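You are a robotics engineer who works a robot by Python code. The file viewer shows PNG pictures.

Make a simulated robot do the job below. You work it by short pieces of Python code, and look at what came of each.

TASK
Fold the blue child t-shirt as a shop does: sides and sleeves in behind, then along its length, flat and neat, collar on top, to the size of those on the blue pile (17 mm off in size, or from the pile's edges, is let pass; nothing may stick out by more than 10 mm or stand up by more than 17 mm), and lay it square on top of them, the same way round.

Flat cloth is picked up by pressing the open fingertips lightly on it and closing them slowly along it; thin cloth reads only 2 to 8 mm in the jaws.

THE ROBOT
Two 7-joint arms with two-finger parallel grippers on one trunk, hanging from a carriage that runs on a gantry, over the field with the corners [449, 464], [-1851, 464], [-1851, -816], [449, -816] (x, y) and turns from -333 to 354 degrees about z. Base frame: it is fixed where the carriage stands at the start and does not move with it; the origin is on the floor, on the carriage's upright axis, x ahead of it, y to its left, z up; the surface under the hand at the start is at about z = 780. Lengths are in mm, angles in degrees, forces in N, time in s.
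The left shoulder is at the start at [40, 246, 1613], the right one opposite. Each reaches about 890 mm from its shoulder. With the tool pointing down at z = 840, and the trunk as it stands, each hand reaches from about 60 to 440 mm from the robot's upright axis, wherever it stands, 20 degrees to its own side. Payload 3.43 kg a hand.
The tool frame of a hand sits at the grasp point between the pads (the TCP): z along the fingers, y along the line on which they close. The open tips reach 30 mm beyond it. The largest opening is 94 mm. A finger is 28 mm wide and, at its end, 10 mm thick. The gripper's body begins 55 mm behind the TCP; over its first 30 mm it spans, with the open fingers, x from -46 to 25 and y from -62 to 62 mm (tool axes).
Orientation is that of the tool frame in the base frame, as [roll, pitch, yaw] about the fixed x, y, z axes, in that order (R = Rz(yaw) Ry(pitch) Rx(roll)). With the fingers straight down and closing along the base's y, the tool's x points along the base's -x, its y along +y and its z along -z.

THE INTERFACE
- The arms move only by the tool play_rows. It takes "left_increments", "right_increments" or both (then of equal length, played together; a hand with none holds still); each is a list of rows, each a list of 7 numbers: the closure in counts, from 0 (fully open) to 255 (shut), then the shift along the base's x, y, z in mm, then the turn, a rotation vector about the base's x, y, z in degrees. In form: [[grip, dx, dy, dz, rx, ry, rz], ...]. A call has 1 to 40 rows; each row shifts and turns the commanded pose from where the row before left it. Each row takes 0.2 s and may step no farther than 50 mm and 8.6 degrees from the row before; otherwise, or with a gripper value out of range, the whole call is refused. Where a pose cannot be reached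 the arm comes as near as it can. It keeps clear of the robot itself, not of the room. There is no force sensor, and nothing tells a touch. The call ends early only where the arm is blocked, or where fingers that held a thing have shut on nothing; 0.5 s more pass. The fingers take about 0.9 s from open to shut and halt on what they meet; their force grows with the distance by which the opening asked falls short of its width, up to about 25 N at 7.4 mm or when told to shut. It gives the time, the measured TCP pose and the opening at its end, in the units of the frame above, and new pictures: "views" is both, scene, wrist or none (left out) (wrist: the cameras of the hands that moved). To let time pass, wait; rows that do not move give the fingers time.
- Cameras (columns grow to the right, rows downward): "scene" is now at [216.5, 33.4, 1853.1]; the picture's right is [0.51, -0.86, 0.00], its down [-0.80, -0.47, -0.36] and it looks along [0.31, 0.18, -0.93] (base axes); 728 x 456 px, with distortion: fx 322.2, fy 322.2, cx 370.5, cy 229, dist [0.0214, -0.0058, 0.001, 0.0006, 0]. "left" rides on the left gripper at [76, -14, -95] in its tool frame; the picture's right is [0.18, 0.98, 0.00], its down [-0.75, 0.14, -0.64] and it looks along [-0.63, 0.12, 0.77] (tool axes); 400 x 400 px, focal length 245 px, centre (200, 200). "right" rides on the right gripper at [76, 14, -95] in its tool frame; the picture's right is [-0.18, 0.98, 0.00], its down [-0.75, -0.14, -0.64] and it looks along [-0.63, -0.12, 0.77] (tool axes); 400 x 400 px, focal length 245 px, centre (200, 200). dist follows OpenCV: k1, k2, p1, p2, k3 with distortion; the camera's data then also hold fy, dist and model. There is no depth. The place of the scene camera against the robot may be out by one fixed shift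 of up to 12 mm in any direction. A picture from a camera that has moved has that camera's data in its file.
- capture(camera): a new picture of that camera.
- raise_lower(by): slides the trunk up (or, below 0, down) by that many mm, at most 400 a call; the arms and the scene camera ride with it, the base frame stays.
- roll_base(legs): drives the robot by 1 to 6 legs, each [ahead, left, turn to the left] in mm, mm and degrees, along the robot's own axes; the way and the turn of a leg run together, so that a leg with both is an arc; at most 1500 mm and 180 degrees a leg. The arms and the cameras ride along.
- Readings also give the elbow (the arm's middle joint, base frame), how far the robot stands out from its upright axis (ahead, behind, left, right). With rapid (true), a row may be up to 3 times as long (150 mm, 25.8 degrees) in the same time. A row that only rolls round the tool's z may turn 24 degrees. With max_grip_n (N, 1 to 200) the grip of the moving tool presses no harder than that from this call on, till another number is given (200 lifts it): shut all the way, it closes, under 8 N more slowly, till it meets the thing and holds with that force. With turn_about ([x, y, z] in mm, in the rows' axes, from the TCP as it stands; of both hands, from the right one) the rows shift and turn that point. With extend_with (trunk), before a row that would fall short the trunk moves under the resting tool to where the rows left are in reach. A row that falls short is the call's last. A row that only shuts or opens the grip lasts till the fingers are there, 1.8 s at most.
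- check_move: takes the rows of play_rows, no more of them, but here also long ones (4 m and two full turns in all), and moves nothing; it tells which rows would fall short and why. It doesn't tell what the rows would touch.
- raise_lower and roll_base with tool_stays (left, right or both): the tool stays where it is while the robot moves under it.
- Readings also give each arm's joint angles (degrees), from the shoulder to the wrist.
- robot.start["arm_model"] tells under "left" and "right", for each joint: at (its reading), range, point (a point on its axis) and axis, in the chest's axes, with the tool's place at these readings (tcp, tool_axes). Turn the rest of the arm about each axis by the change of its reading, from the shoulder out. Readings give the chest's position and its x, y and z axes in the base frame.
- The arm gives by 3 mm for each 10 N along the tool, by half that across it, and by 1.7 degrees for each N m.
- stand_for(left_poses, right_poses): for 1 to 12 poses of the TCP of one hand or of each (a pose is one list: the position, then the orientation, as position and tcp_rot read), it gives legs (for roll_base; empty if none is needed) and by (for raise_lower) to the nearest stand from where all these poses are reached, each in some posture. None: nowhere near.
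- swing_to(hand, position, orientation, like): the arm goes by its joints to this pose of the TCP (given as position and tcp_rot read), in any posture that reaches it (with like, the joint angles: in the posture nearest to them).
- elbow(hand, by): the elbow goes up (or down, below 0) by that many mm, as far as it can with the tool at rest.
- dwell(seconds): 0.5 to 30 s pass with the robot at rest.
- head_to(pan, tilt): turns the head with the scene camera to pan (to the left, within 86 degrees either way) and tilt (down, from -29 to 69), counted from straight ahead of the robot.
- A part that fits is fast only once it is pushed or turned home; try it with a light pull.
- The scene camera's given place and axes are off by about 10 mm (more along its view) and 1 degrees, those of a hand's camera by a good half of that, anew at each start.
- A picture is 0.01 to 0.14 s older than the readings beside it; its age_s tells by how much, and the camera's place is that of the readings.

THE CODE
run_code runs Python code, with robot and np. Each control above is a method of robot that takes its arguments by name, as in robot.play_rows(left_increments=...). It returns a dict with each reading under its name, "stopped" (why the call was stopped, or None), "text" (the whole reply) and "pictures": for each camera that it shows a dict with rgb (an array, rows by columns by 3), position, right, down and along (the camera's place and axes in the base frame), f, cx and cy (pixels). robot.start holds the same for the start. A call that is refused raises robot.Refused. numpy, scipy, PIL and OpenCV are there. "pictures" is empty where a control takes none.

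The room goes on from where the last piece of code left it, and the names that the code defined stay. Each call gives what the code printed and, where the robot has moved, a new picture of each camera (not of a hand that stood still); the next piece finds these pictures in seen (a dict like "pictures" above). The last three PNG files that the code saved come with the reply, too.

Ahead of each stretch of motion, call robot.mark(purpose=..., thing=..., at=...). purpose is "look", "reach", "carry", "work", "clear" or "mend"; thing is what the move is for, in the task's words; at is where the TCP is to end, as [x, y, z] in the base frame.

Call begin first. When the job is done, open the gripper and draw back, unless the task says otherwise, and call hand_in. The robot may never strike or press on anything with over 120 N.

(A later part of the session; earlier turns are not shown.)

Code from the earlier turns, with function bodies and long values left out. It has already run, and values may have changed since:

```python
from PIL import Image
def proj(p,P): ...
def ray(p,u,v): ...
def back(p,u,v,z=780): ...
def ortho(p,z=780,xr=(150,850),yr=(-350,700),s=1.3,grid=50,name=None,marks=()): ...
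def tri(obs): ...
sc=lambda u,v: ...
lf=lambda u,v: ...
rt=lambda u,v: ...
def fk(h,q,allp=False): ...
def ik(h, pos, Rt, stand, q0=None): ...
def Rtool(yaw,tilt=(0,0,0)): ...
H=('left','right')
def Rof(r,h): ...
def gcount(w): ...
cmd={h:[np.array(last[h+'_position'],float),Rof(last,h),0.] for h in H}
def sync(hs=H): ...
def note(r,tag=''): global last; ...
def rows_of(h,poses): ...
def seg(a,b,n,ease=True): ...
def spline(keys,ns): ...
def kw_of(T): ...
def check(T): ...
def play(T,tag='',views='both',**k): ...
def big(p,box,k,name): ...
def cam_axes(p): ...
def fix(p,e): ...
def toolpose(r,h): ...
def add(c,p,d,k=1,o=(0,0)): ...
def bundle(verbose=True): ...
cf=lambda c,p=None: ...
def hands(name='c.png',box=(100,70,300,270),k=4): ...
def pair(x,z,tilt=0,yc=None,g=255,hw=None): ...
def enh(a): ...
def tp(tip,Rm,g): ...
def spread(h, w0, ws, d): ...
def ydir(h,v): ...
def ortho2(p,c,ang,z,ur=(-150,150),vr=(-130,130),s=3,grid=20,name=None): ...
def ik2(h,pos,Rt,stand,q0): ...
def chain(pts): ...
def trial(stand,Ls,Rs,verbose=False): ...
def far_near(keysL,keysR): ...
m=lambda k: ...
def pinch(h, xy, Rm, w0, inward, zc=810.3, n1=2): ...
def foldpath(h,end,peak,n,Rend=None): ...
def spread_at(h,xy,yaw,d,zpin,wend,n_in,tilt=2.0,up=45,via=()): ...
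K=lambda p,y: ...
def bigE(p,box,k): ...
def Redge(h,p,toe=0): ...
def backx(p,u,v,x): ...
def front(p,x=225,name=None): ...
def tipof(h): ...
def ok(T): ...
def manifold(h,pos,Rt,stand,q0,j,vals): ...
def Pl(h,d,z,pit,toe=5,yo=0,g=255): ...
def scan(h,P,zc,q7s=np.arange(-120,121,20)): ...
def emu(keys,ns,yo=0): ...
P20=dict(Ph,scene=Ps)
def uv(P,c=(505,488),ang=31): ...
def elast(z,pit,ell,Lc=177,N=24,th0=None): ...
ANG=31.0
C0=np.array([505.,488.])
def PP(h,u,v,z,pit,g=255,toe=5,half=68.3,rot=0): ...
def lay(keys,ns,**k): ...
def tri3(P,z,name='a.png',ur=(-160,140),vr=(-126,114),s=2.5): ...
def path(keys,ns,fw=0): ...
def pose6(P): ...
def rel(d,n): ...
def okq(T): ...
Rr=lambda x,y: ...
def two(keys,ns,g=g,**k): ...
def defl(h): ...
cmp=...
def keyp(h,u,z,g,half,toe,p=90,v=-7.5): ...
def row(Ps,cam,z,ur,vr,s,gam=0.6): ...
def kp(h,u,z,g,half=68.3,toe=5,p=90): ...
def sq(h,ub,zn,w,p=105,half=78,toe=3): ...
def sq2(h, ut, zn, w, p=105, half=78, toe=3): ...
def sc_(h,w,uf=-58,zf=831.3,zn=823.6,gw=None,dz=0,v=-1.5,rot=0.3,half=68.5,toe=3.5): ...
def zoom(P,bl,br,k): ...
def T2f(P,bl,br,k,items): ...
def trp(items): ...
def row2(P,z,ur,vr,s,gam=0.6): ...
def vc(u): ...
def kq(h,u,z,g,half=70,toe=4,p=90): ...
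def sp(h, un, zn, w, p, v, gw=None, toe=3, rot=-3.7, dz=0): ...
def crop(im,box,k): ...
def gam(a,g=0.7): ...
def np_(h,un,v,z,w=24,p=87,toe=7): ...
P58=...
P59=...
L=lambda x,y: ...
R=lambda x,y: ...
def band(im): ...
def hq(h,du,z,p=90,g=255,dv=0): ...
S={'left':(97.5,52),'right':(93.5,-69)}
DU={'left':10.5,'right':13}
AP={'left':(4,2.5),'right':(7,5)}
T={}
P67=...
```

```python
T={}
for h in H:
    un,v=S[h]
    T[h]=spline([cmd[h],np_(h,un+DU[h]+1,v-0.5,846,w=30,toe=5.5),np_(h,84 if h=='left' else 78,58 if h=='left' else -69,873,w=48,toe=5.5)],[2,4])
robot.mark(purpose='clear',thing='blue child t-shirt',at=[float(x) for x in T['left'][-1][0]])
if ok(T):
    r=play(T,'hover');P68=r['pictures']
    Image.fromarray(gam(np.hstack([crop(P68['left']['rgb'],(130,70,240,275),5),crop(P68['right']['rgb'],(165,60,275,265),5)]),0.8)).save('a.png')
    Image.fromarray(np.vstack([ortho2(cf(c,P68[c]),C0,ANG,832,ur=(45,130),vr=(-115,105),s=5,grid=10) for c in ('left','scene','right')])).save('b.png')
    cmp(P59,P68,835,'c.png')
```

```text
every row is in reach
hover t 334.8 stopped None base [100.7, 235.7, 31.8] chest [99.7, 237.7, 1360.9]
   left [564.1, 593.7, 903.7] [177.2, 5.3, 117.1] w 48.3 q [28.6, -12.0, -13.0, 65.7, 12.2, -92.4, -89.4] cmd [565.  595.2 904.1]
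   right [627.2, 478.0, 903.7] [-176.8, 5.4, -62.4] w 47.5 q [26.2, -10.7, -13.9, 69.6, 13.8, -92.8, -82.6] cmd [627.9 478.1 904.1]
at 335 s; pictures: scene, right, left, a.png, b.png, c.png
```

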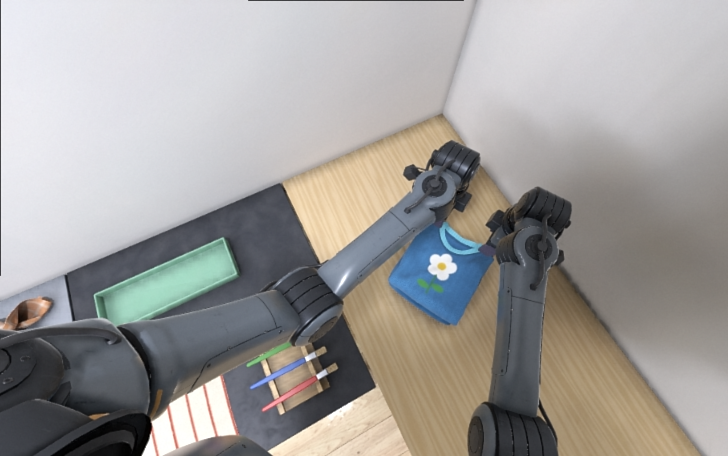

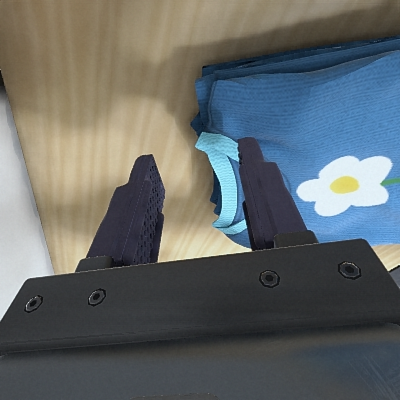

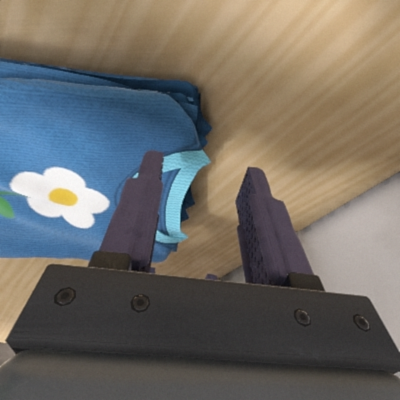

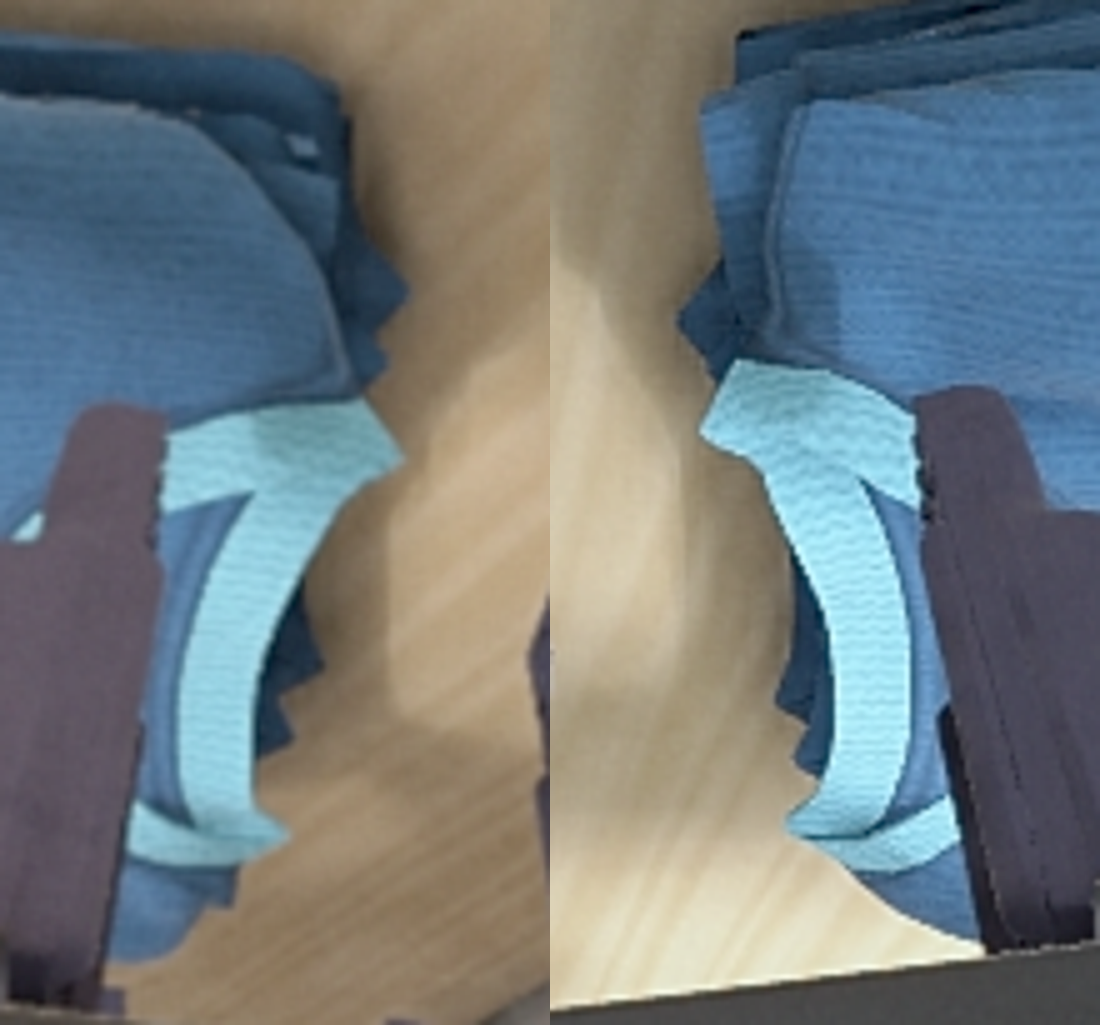

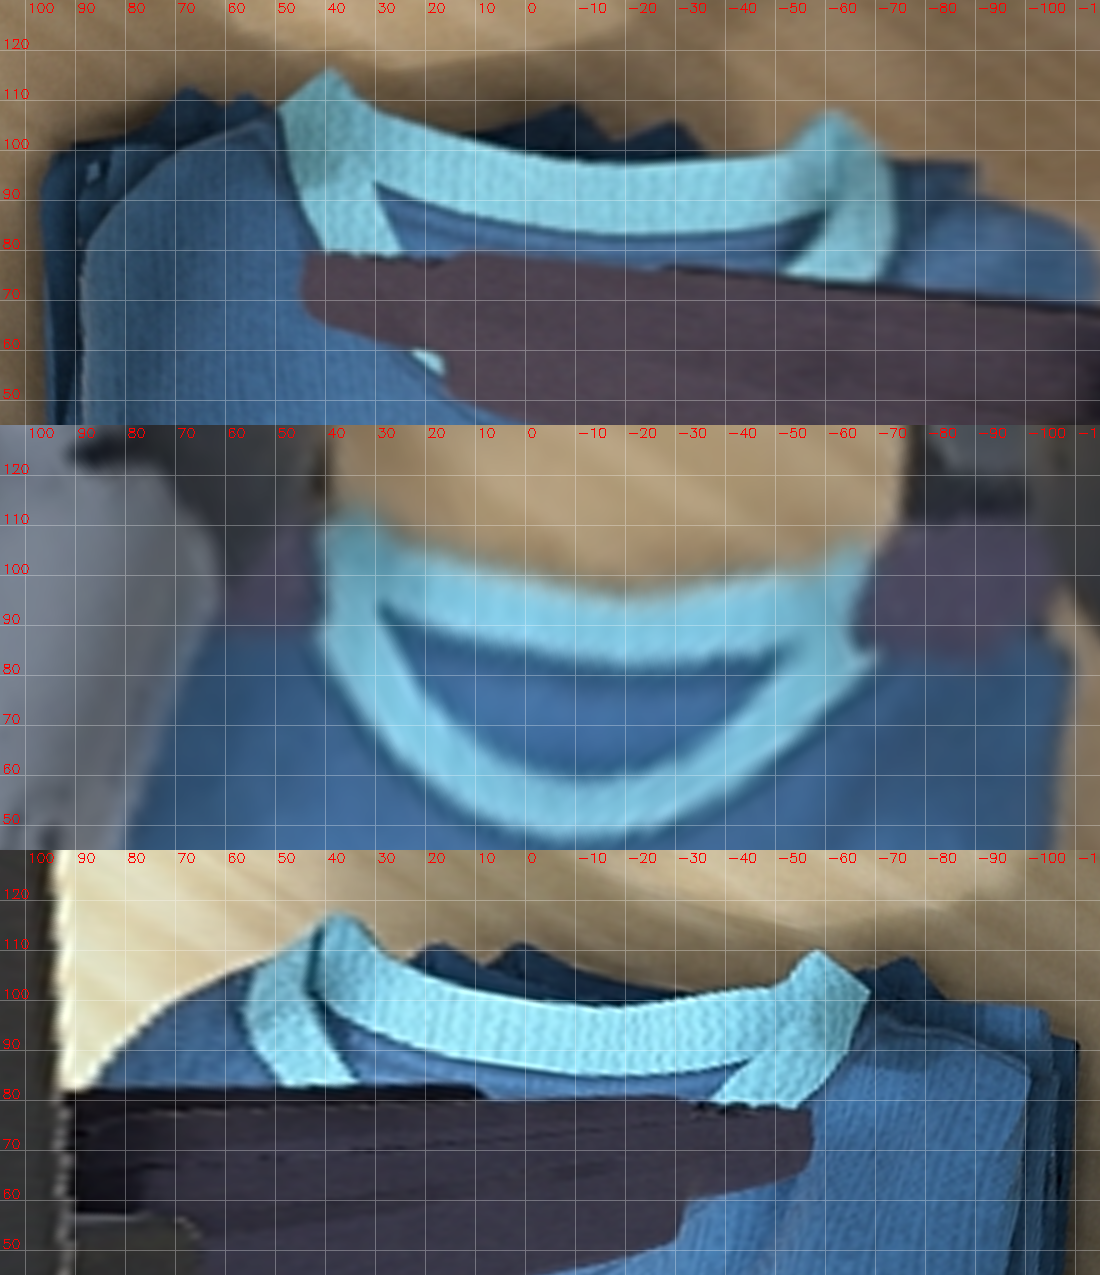

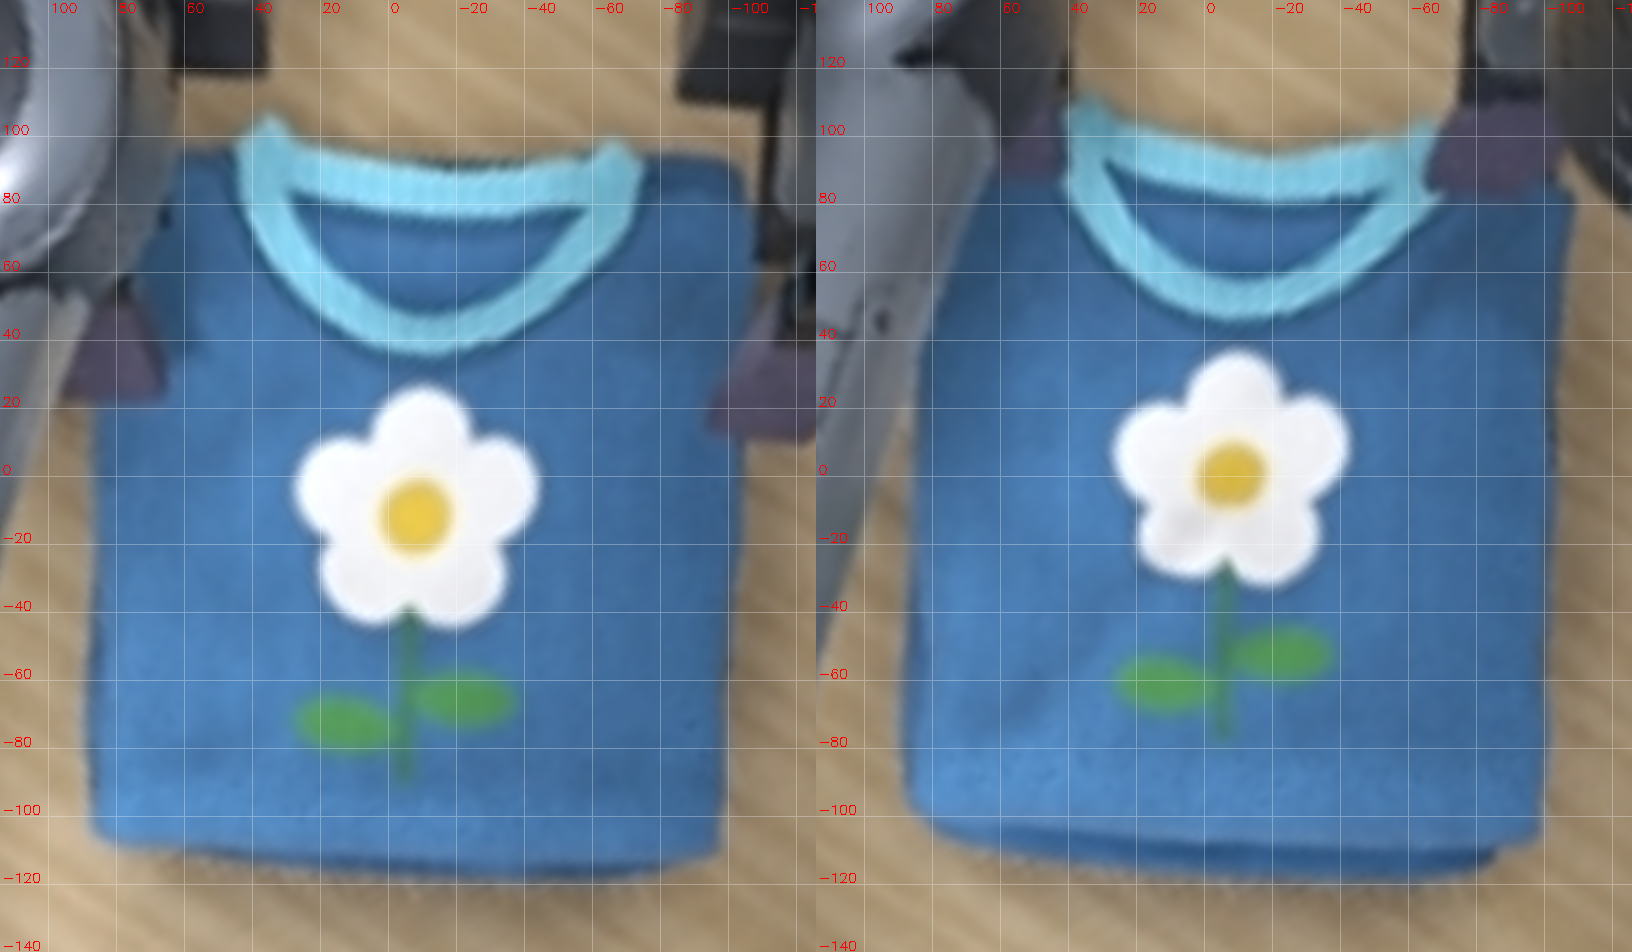

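```python
h='right'
f=lambda un,v,z,w=40:np_(h,un,v,z,w=w,toe=2.5)
T={h:spline([cmd[h],f(85,-85,853),f(84,-87,838),f(84,-87,830.3),f(92.5,-87.5,830.1),f(93.5,-87.5,845),f(80,-84,874,48)],[3,2,2,5,2,3])}
robot.mark(purpose='mend',thing='blue child t-shirt',at=[float(x) for x in f(92.5,-87.5,830.1)[0]])
if ok(T):
    r=play(T,'right shoulder');P69=dict(r['pictures']);P69['left']=robot.capture(camera='left')['pictures']['left']
    Image.fromarray(gam(np.hstack([crop(P69['left']['rgb'],(130,70,240,275),5),crop(P69['right']['rgb'],(165,70,275,275),5)]),0.8)).save('a.png')
    Image.fromarray(np.vstack([ortho2(cf(c,P69[c]),C0,ANG,832,ur=(45,130),vr=(-115,105),s=5,grid=10) for c in ('left','scene','right')])).save('b.png')
    cmp(P68,P69,835,'c.png')
```

```text
every row is in reach
right shoulder t 338.9 stopped None base [100.7, 235.7, 31.8] chest [99.5, 237.6, 1360.9]
   left [564.1, 593.6, 903.6] [177.3, 5.3, 117.1] w 48.3 q [28.6, -12.0, -12.9, 65.6, 12.2, -92.4, -89.4] cmd [565.  595.2 904.1]
   right [635.3, 467.0, 904.7] [-177.0, 2.5, -62.8] w 47.8 q [27.0, -8.6, -15.8, 69.5, 12.9, -94.1, -80.5] cmd [636.6 467.7 905.2]
at 339 s; pictures: scene, right, a.png, b.png, c.png
```

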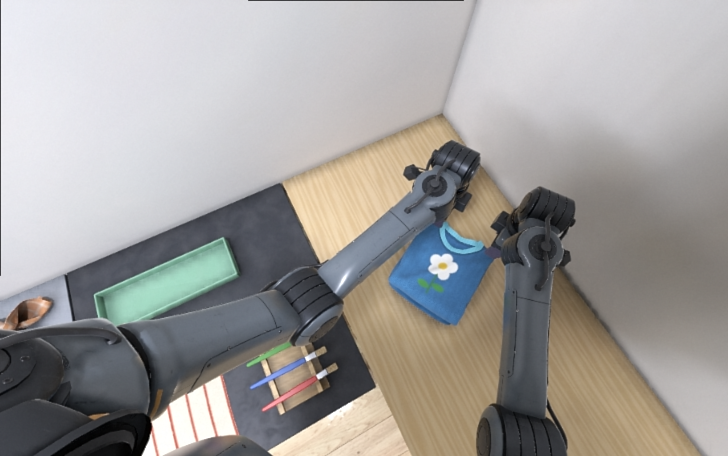

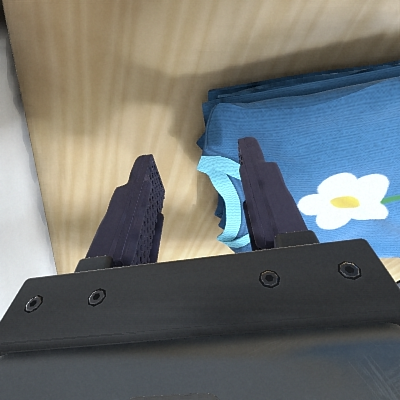

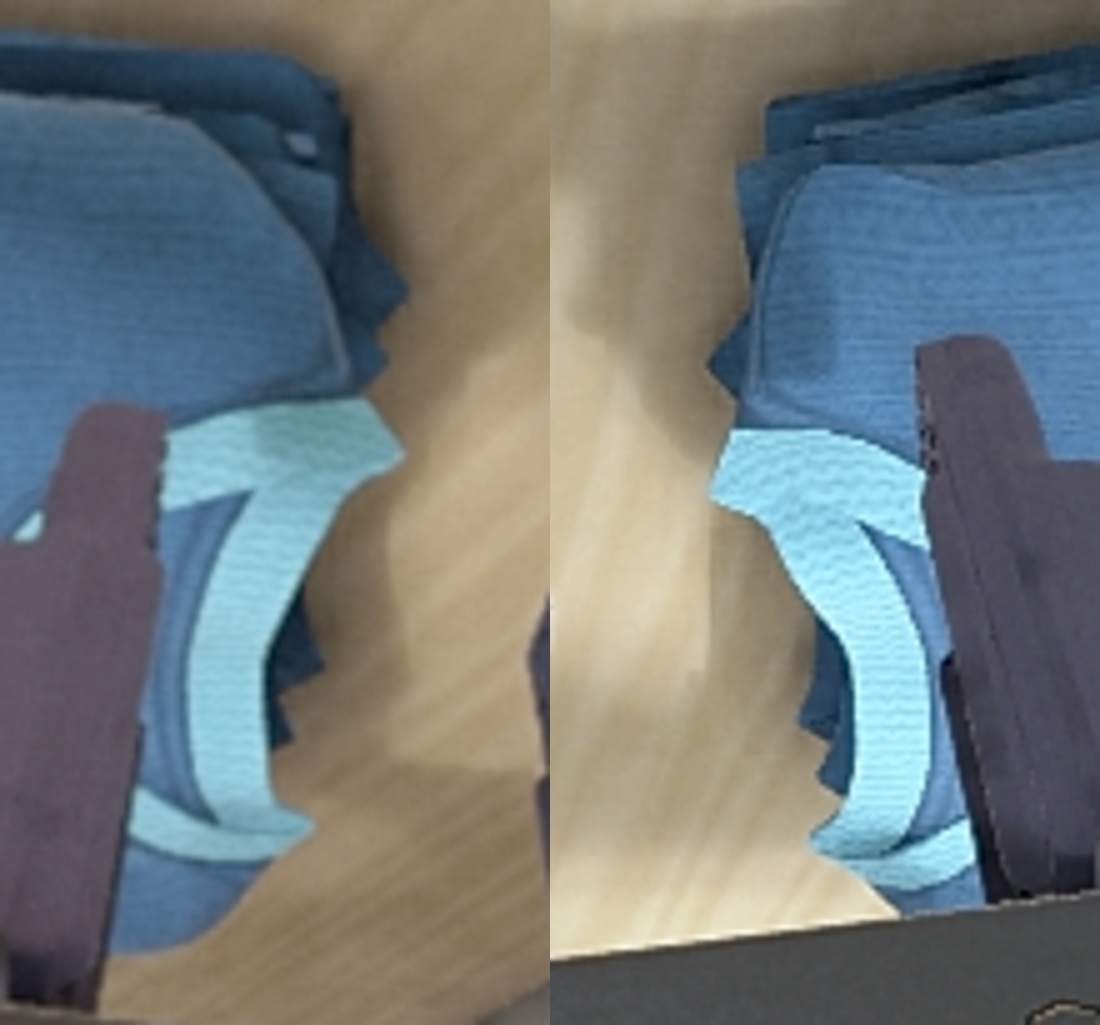

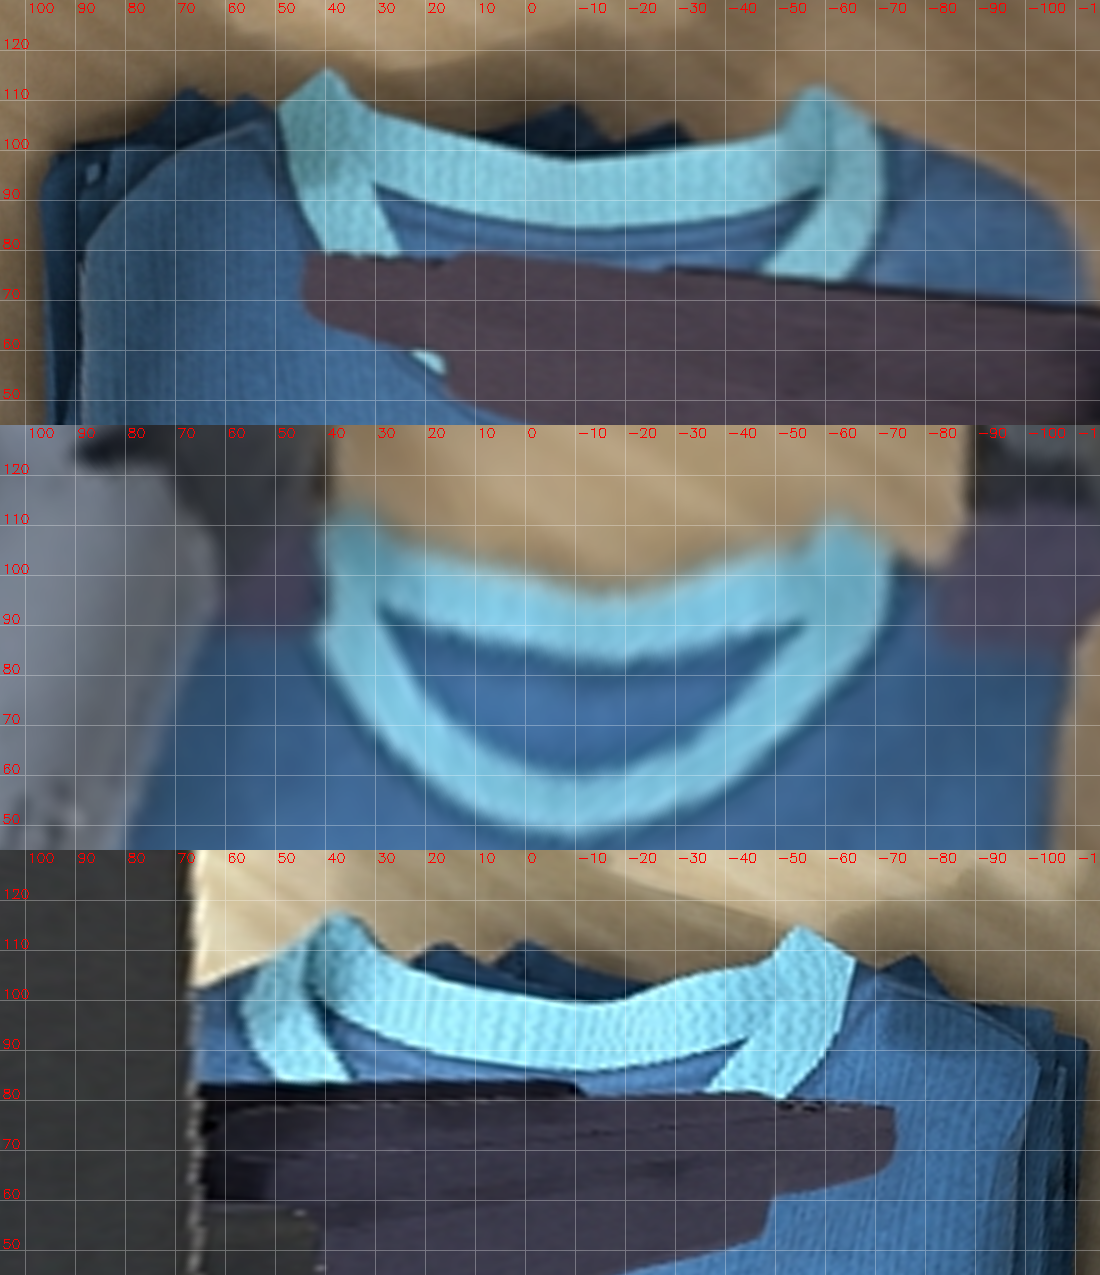

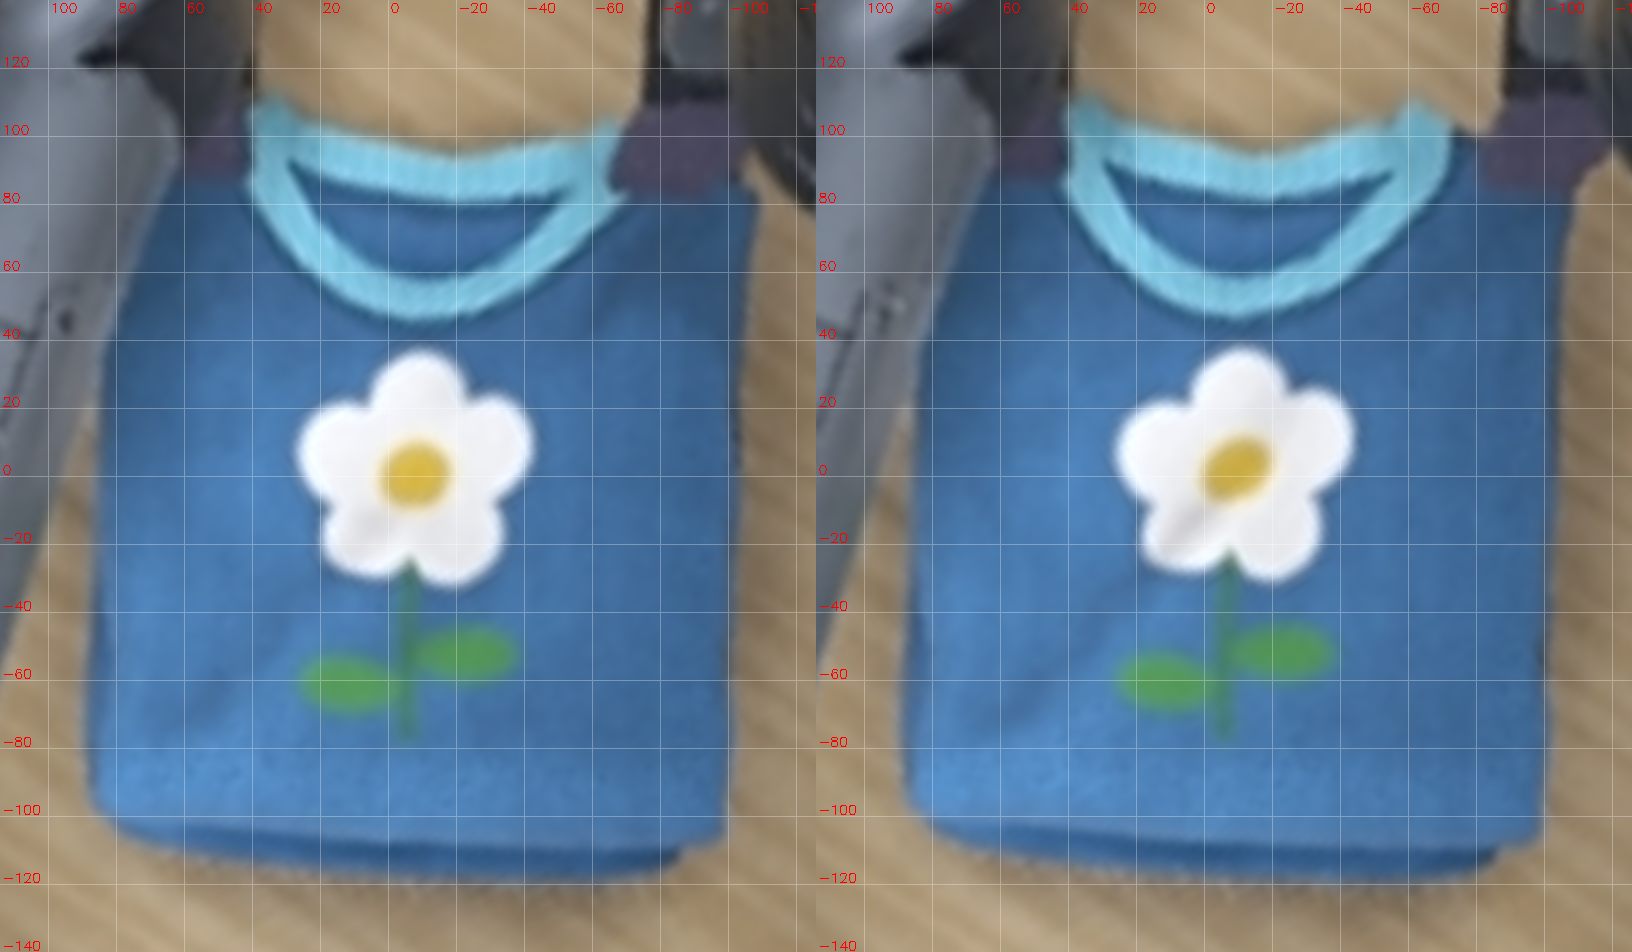

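```python
T={h:spline([cmd[h],kq(h,85,900,gcount(70),half=80,toe=4,p=88),kq(h,50,925,0,half=95,toe=3,p=90)],[3,3]) for h in H}
robot.mark(purpose='clear',thing='blue child t-shirt',at=[float(x) for x in T['left'][-1][0]])
if ok(T):
    r=play(T,'off');P70=r['pictures']
    Image.fromarray(crop(P70['left']['rgb'],(0,60,280,270),4)).save('a.png')
    Image.fromarray(crop(P70['right']['rgb'],(120,50,400,260),4)).save('b.png')
    tri3(P70,840,'c.png',ur=(-140,140))
```

```text
every row is in reach
off t 340.7 stopped None base [100.7, 235.7, 31.8] chest [99.6, 237.7, 1361.2]
   left [504.7, 594.0, 954.7] [-179.9, 2.8, 117.3] w 94.1 q [22.9, -5.5, -19.8, 84.6, 18.1, -108.1, -91.1] cmd [506.3 595.1 955. ]
   right [594.0, 422.5, 955.0] [-179.9, 3.0, -62.5] w 93.9 q [20.2, -4.0, -20.0, 89.0, 18.4, -108.9, -83.2] cmd [594.9 423.4 955. ]
at 341 s; pictures: scene, right, left, a.png, b.png, c.png
```

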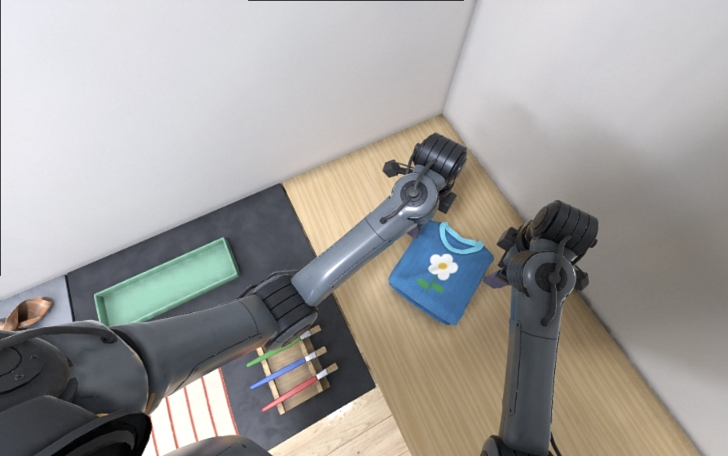

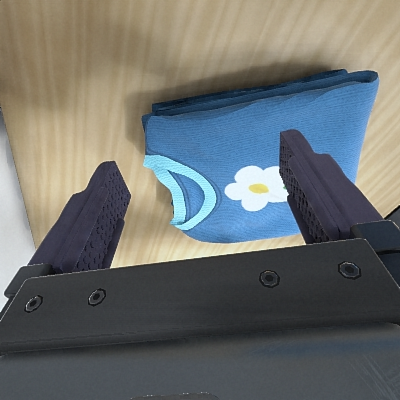

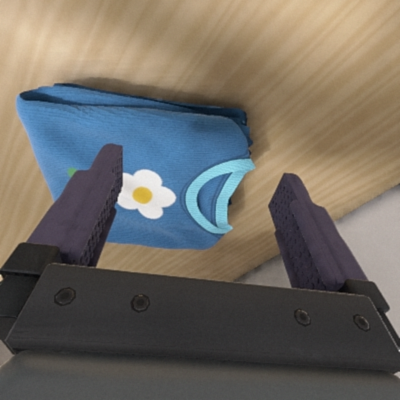

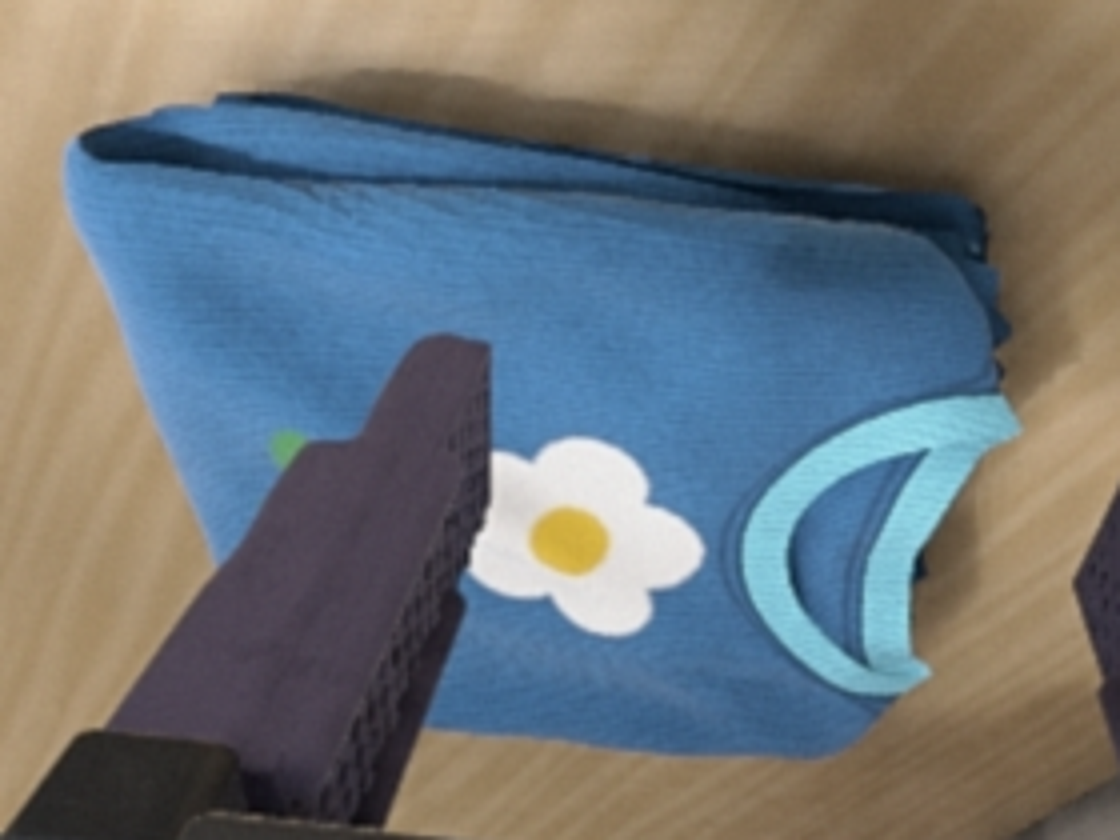

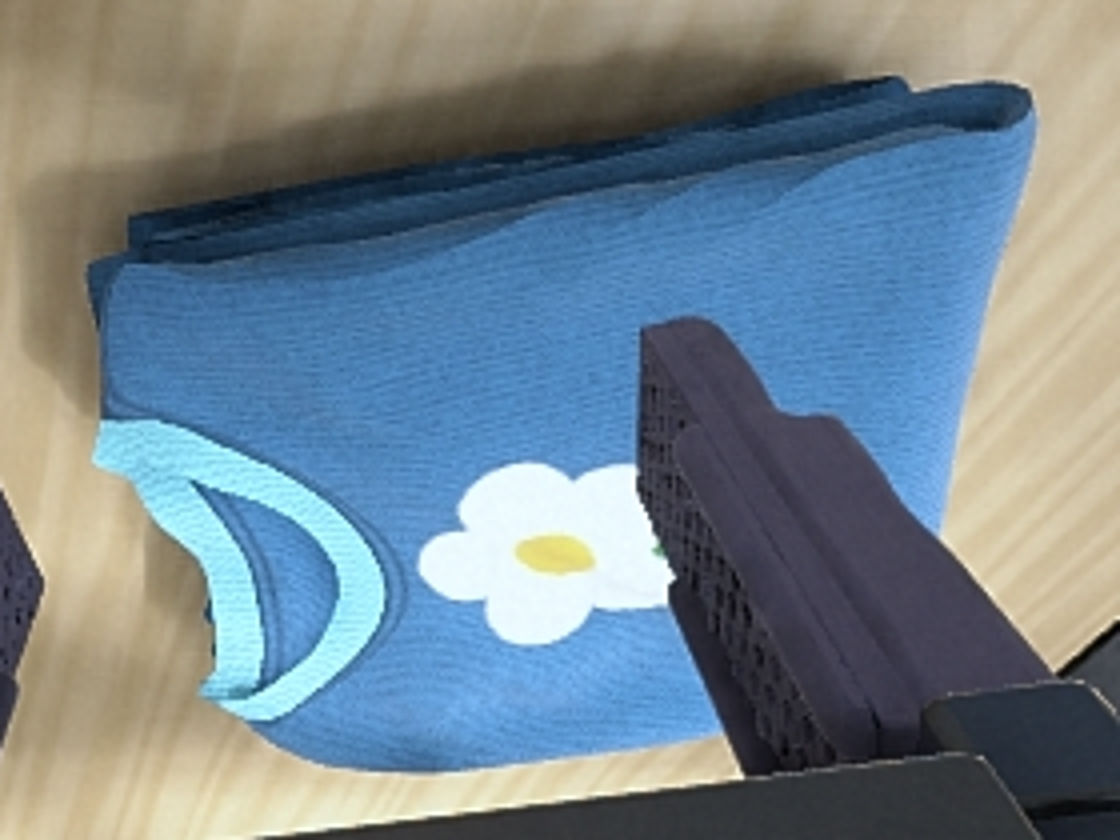

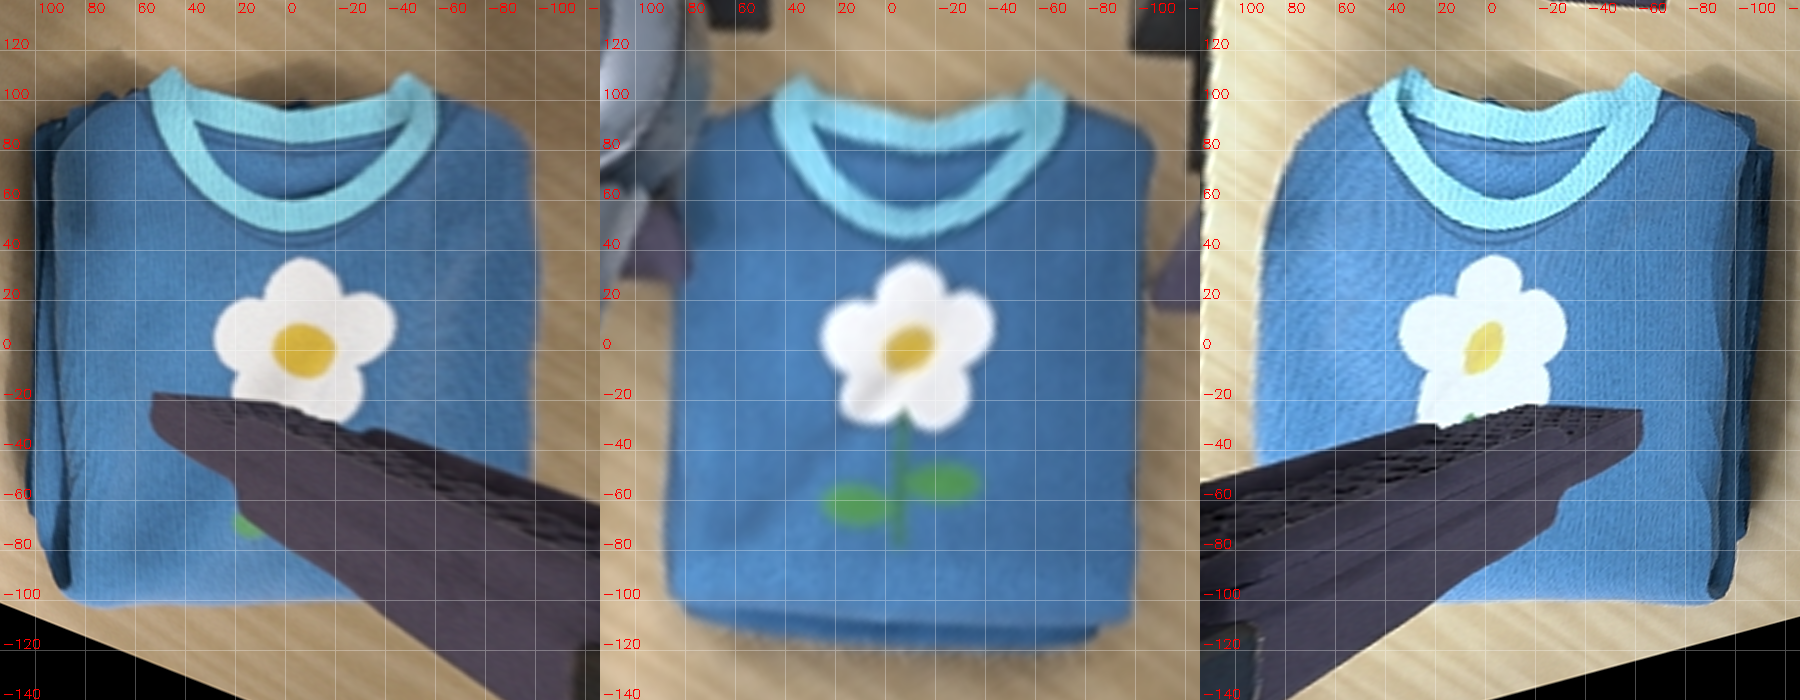

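```python
T={h:seg(cmd[h],kq(h,-45,950,0,half=110,toe=3,p=90),5) for h in H}
robot.mark(purpose='clear',thing='blue child t-shirt',at=[float(x) for x in T['left'][-1][0]])
if ok(T):
    r=play(T,'back');P71=r['pictures']
    Image.fromarray(crop(P71['left']['rgb'],(90,80,340,280),4)).save('a.png')
    Image.fromarray(crop(P71['right']['rgb'],(60,70,310,270),4)).save('b.png')
    tri3(P71,845,'c.png',ur=(-140,140))
```

```text
left hand would fall short: row 4, 5 (row 4: joint 6 at its end (1 is at the shoulder); short by 6.0 mm and 0.0 degrees; another posture of the arm reaches the last pose; with extend_with the robot looks for a place from which the rows are in reach)
right hand would fall short: row 4, 5 (row 4: joint 6 at its end (1 is at the shoulder); short by 6.0 mm and 0.0 degrees; another posture of the arm reaches the last pose; with extend_with the robot looks for a place from which the rows are in reach)
at 341 s; pictures: scene
```

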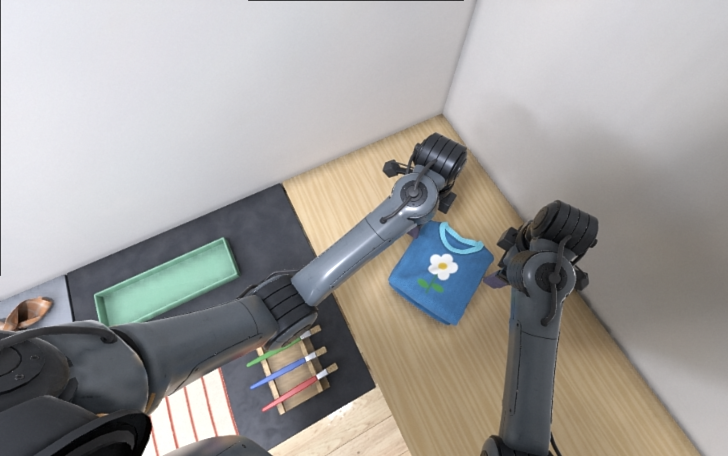

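```python
T={h:seg(cmd[h],kq(h,-55,945,0,half=108,toe=3,p=78),5) for h in H}
robot.mark(purpose='clear',thing='blue child t-shirt',at=[float(x) for x in T['left'][-1][0]])
if ok(T):
    r=play(T,'back');P71=r['pictures']
    Image.fromarray(crop(P71['left']['rgb'],(90,80,340,280),4)).save('a.png')
    Image.fromarray(crop(P71['right']['rgb'],(60,70,310,270),4)).save('b.png')
    tri3(P71,845,'c.png',ur=(-140,140))
```

```text
every row is in reach
back t 342.2 stopped None base [100.7, 235.7, 31.8] chest [99.5, 237.7, 1360.9]
   left [399.7, 553.7, 974.0] [168.3, 2.8, 116.8] w 94.1 q [2.9, 6.6, -27.6, 117.3, 18.8, -105.8, -83.9] cmd [401.3 555.5 974.3]
   right [500.2, 360.8, 973.7] [-168.0, 2.9, -62.0] w 93.9 q [3.5, 10.8, -33.5, 119.3, 21.4, -106.0, -71.6] cmd [501.8 360.8 974.3]
at 342 s; pictures: scene, right, left, a.png, b.png, c.png
```

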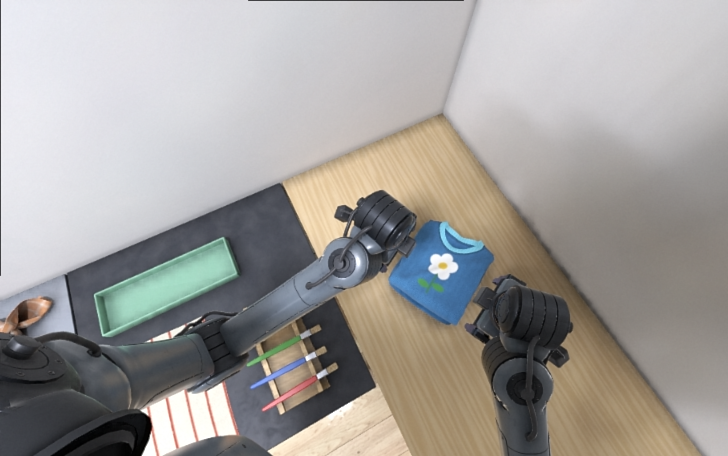

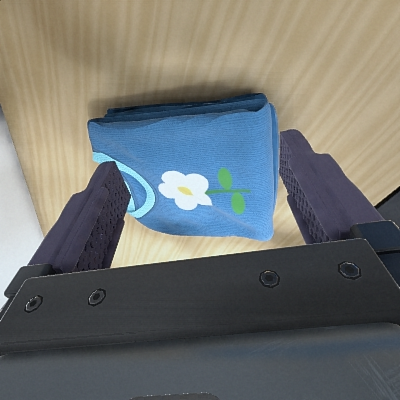

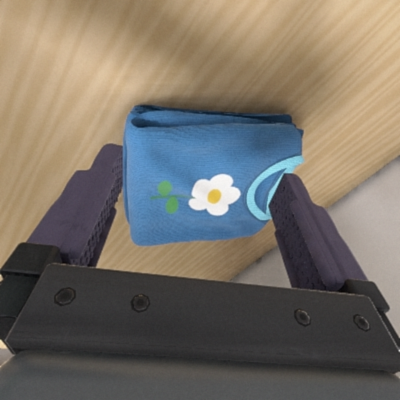

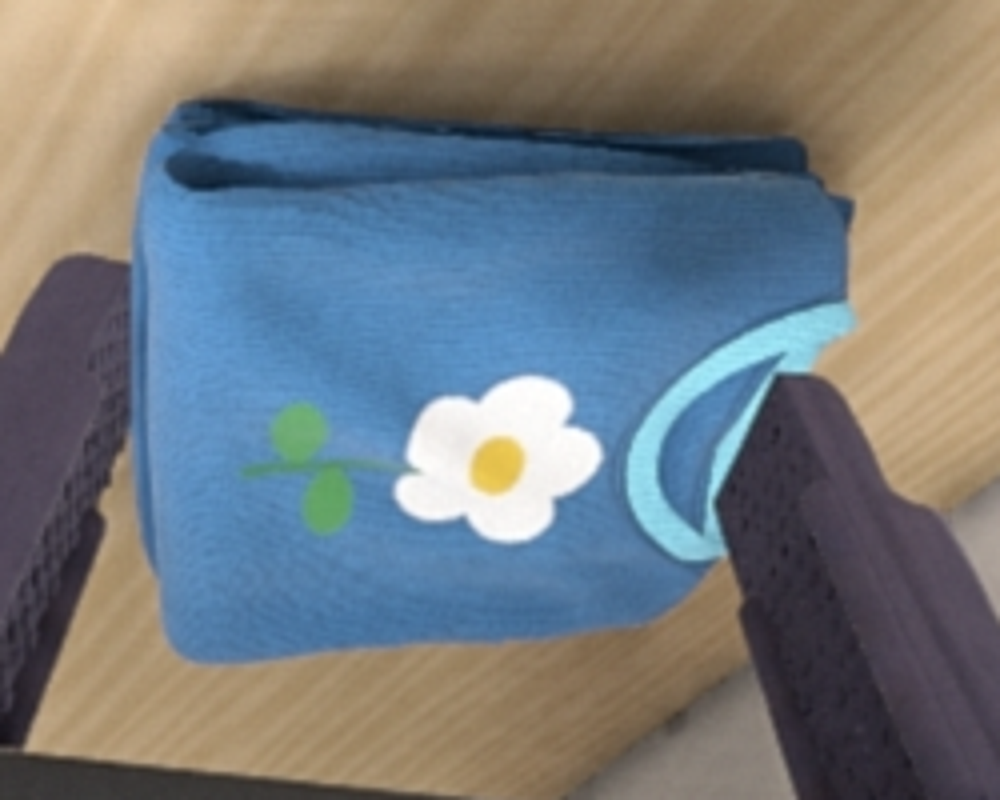

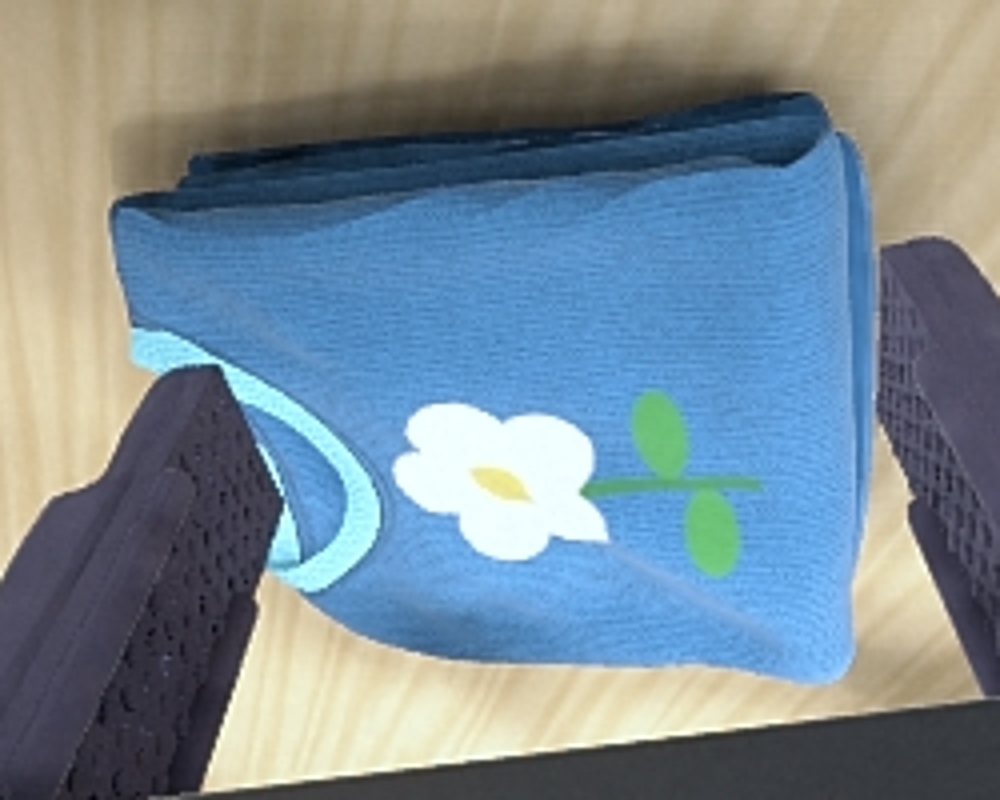

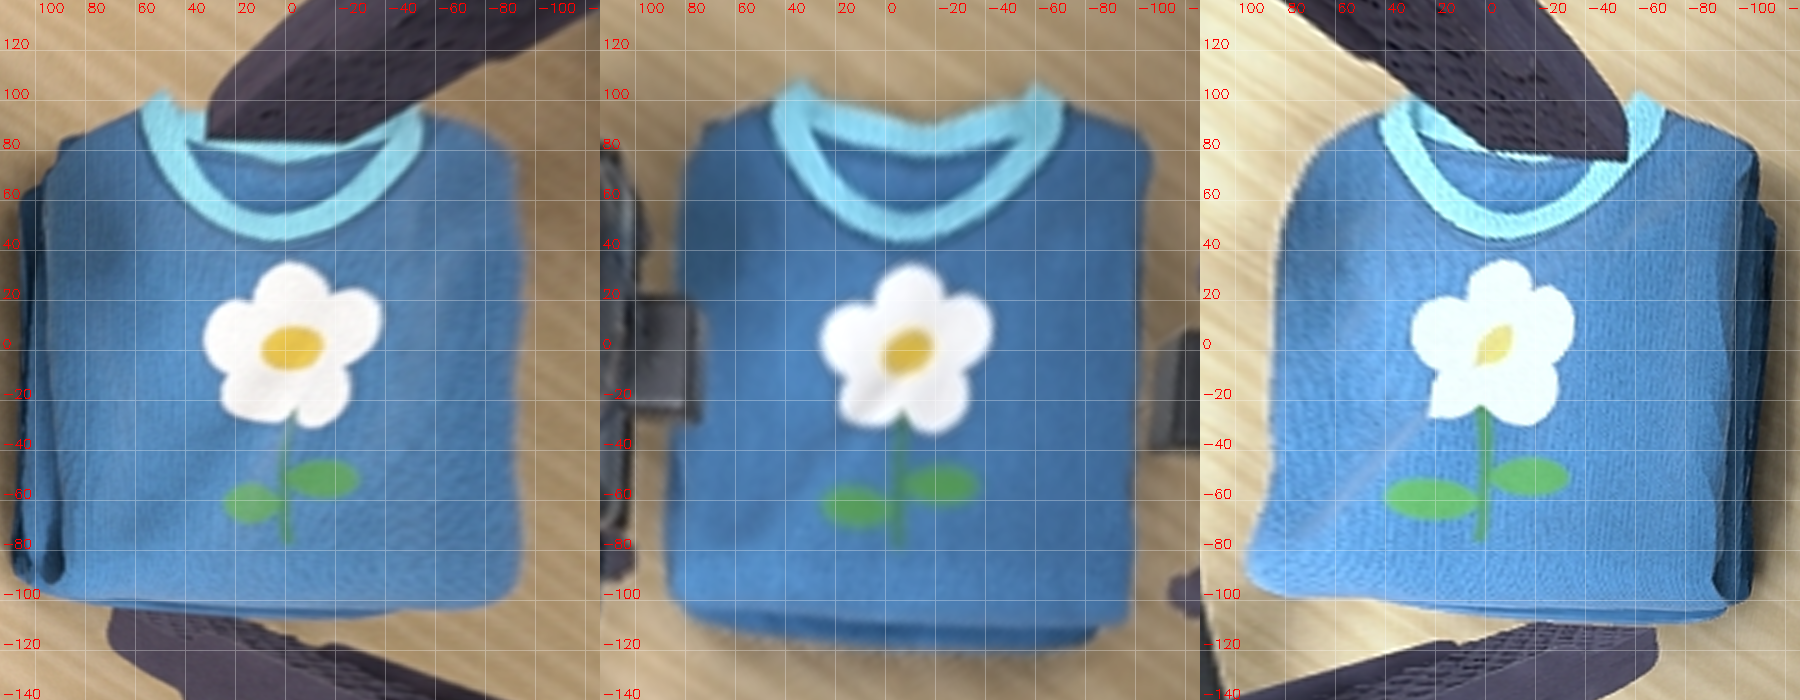

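```python
pl,pr,ps=[cf(c,P71[c]) for c in ('left','right','scene')]
L=lambda x,y:(pl,90+x/4,80+y/4)
R=lambda x,y:(pr,60+x/4,70+y/4)
for n,a,b in [('L leaf tip',L(303,403),R(716,577)),('LL petal',L(428,403),R(607,541)),('stem end',L(243,471),R(760,486)),('R leaf tip',L(325,535),R(650,390)),('flower ctr',L(497,465),R(501,483)),('flower top',L(602,455),R(392,470)),('front collar',L(626,470),R(381,510)),('LR petal',L(402,505),R(590,440)),('L petal',L(535,375),R(510,560)),('R petal',L(510,543),R(445,403))]:
    X,e=tri([a,b]);print(n,uv(X),np.round(e,1))
# shape-from-silhouette bound on height: carve with both hand cameras over several stills
def mask(p):
    im=p['rgb'].astype(int);r,g,b=im[...,0],im[...,1],im[...,2]
    table=(r>b+8)&~((r>190)&(g>170)&(b<140)&(g>r-45)&(r-b>70))
    return ~table
Image.fromarray(np.hstack([ortho2(p,C0,ANG,z,ur=(-125,125),vr=(-115,110),s=3.4,grid=10) for p,z in ((pl,853),(pr,853))])).save('a.png')
Image.fromarray(np.hstack([ortho2(ps,C0,ANG,834,ur=(-135,135),vr=(-120,110),s=3.4,grid=10),ortho2(cf('scene',P20['scene']),C0,ANG,812,ur=(-135,135),vr=(-120,110),s=3.4,grid=10)])).save('b.png')
```

```text
L leaf tip [-60.8  31.6 853.4] [0.8 0.8]
LL petal [-25.2  23.4 844.4] [0.7 0.7]
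stem end [-76.7   1.4 846.8] [0.5 0.5]
R leaf tip [-50.6 -32.4 842.7] [0.7 0.7]
flower ctr [  1.7  -3.4 843.9] [0.6 0.6]
flower top [ 39.8  -6.6 837.8] [0.6 0.6]
front collar [ 41.8  -1.1 850.8] [0.3 0.3]
LR petal [-28.8 -17.8 844.6] [1. 1.]
L petal [  8.2  31.  843. ] [1.4 1.4]
R petal [  9.9 -36.5 846.6] [1. 1.]
at 342 s; pictures: a.png, b.png
```

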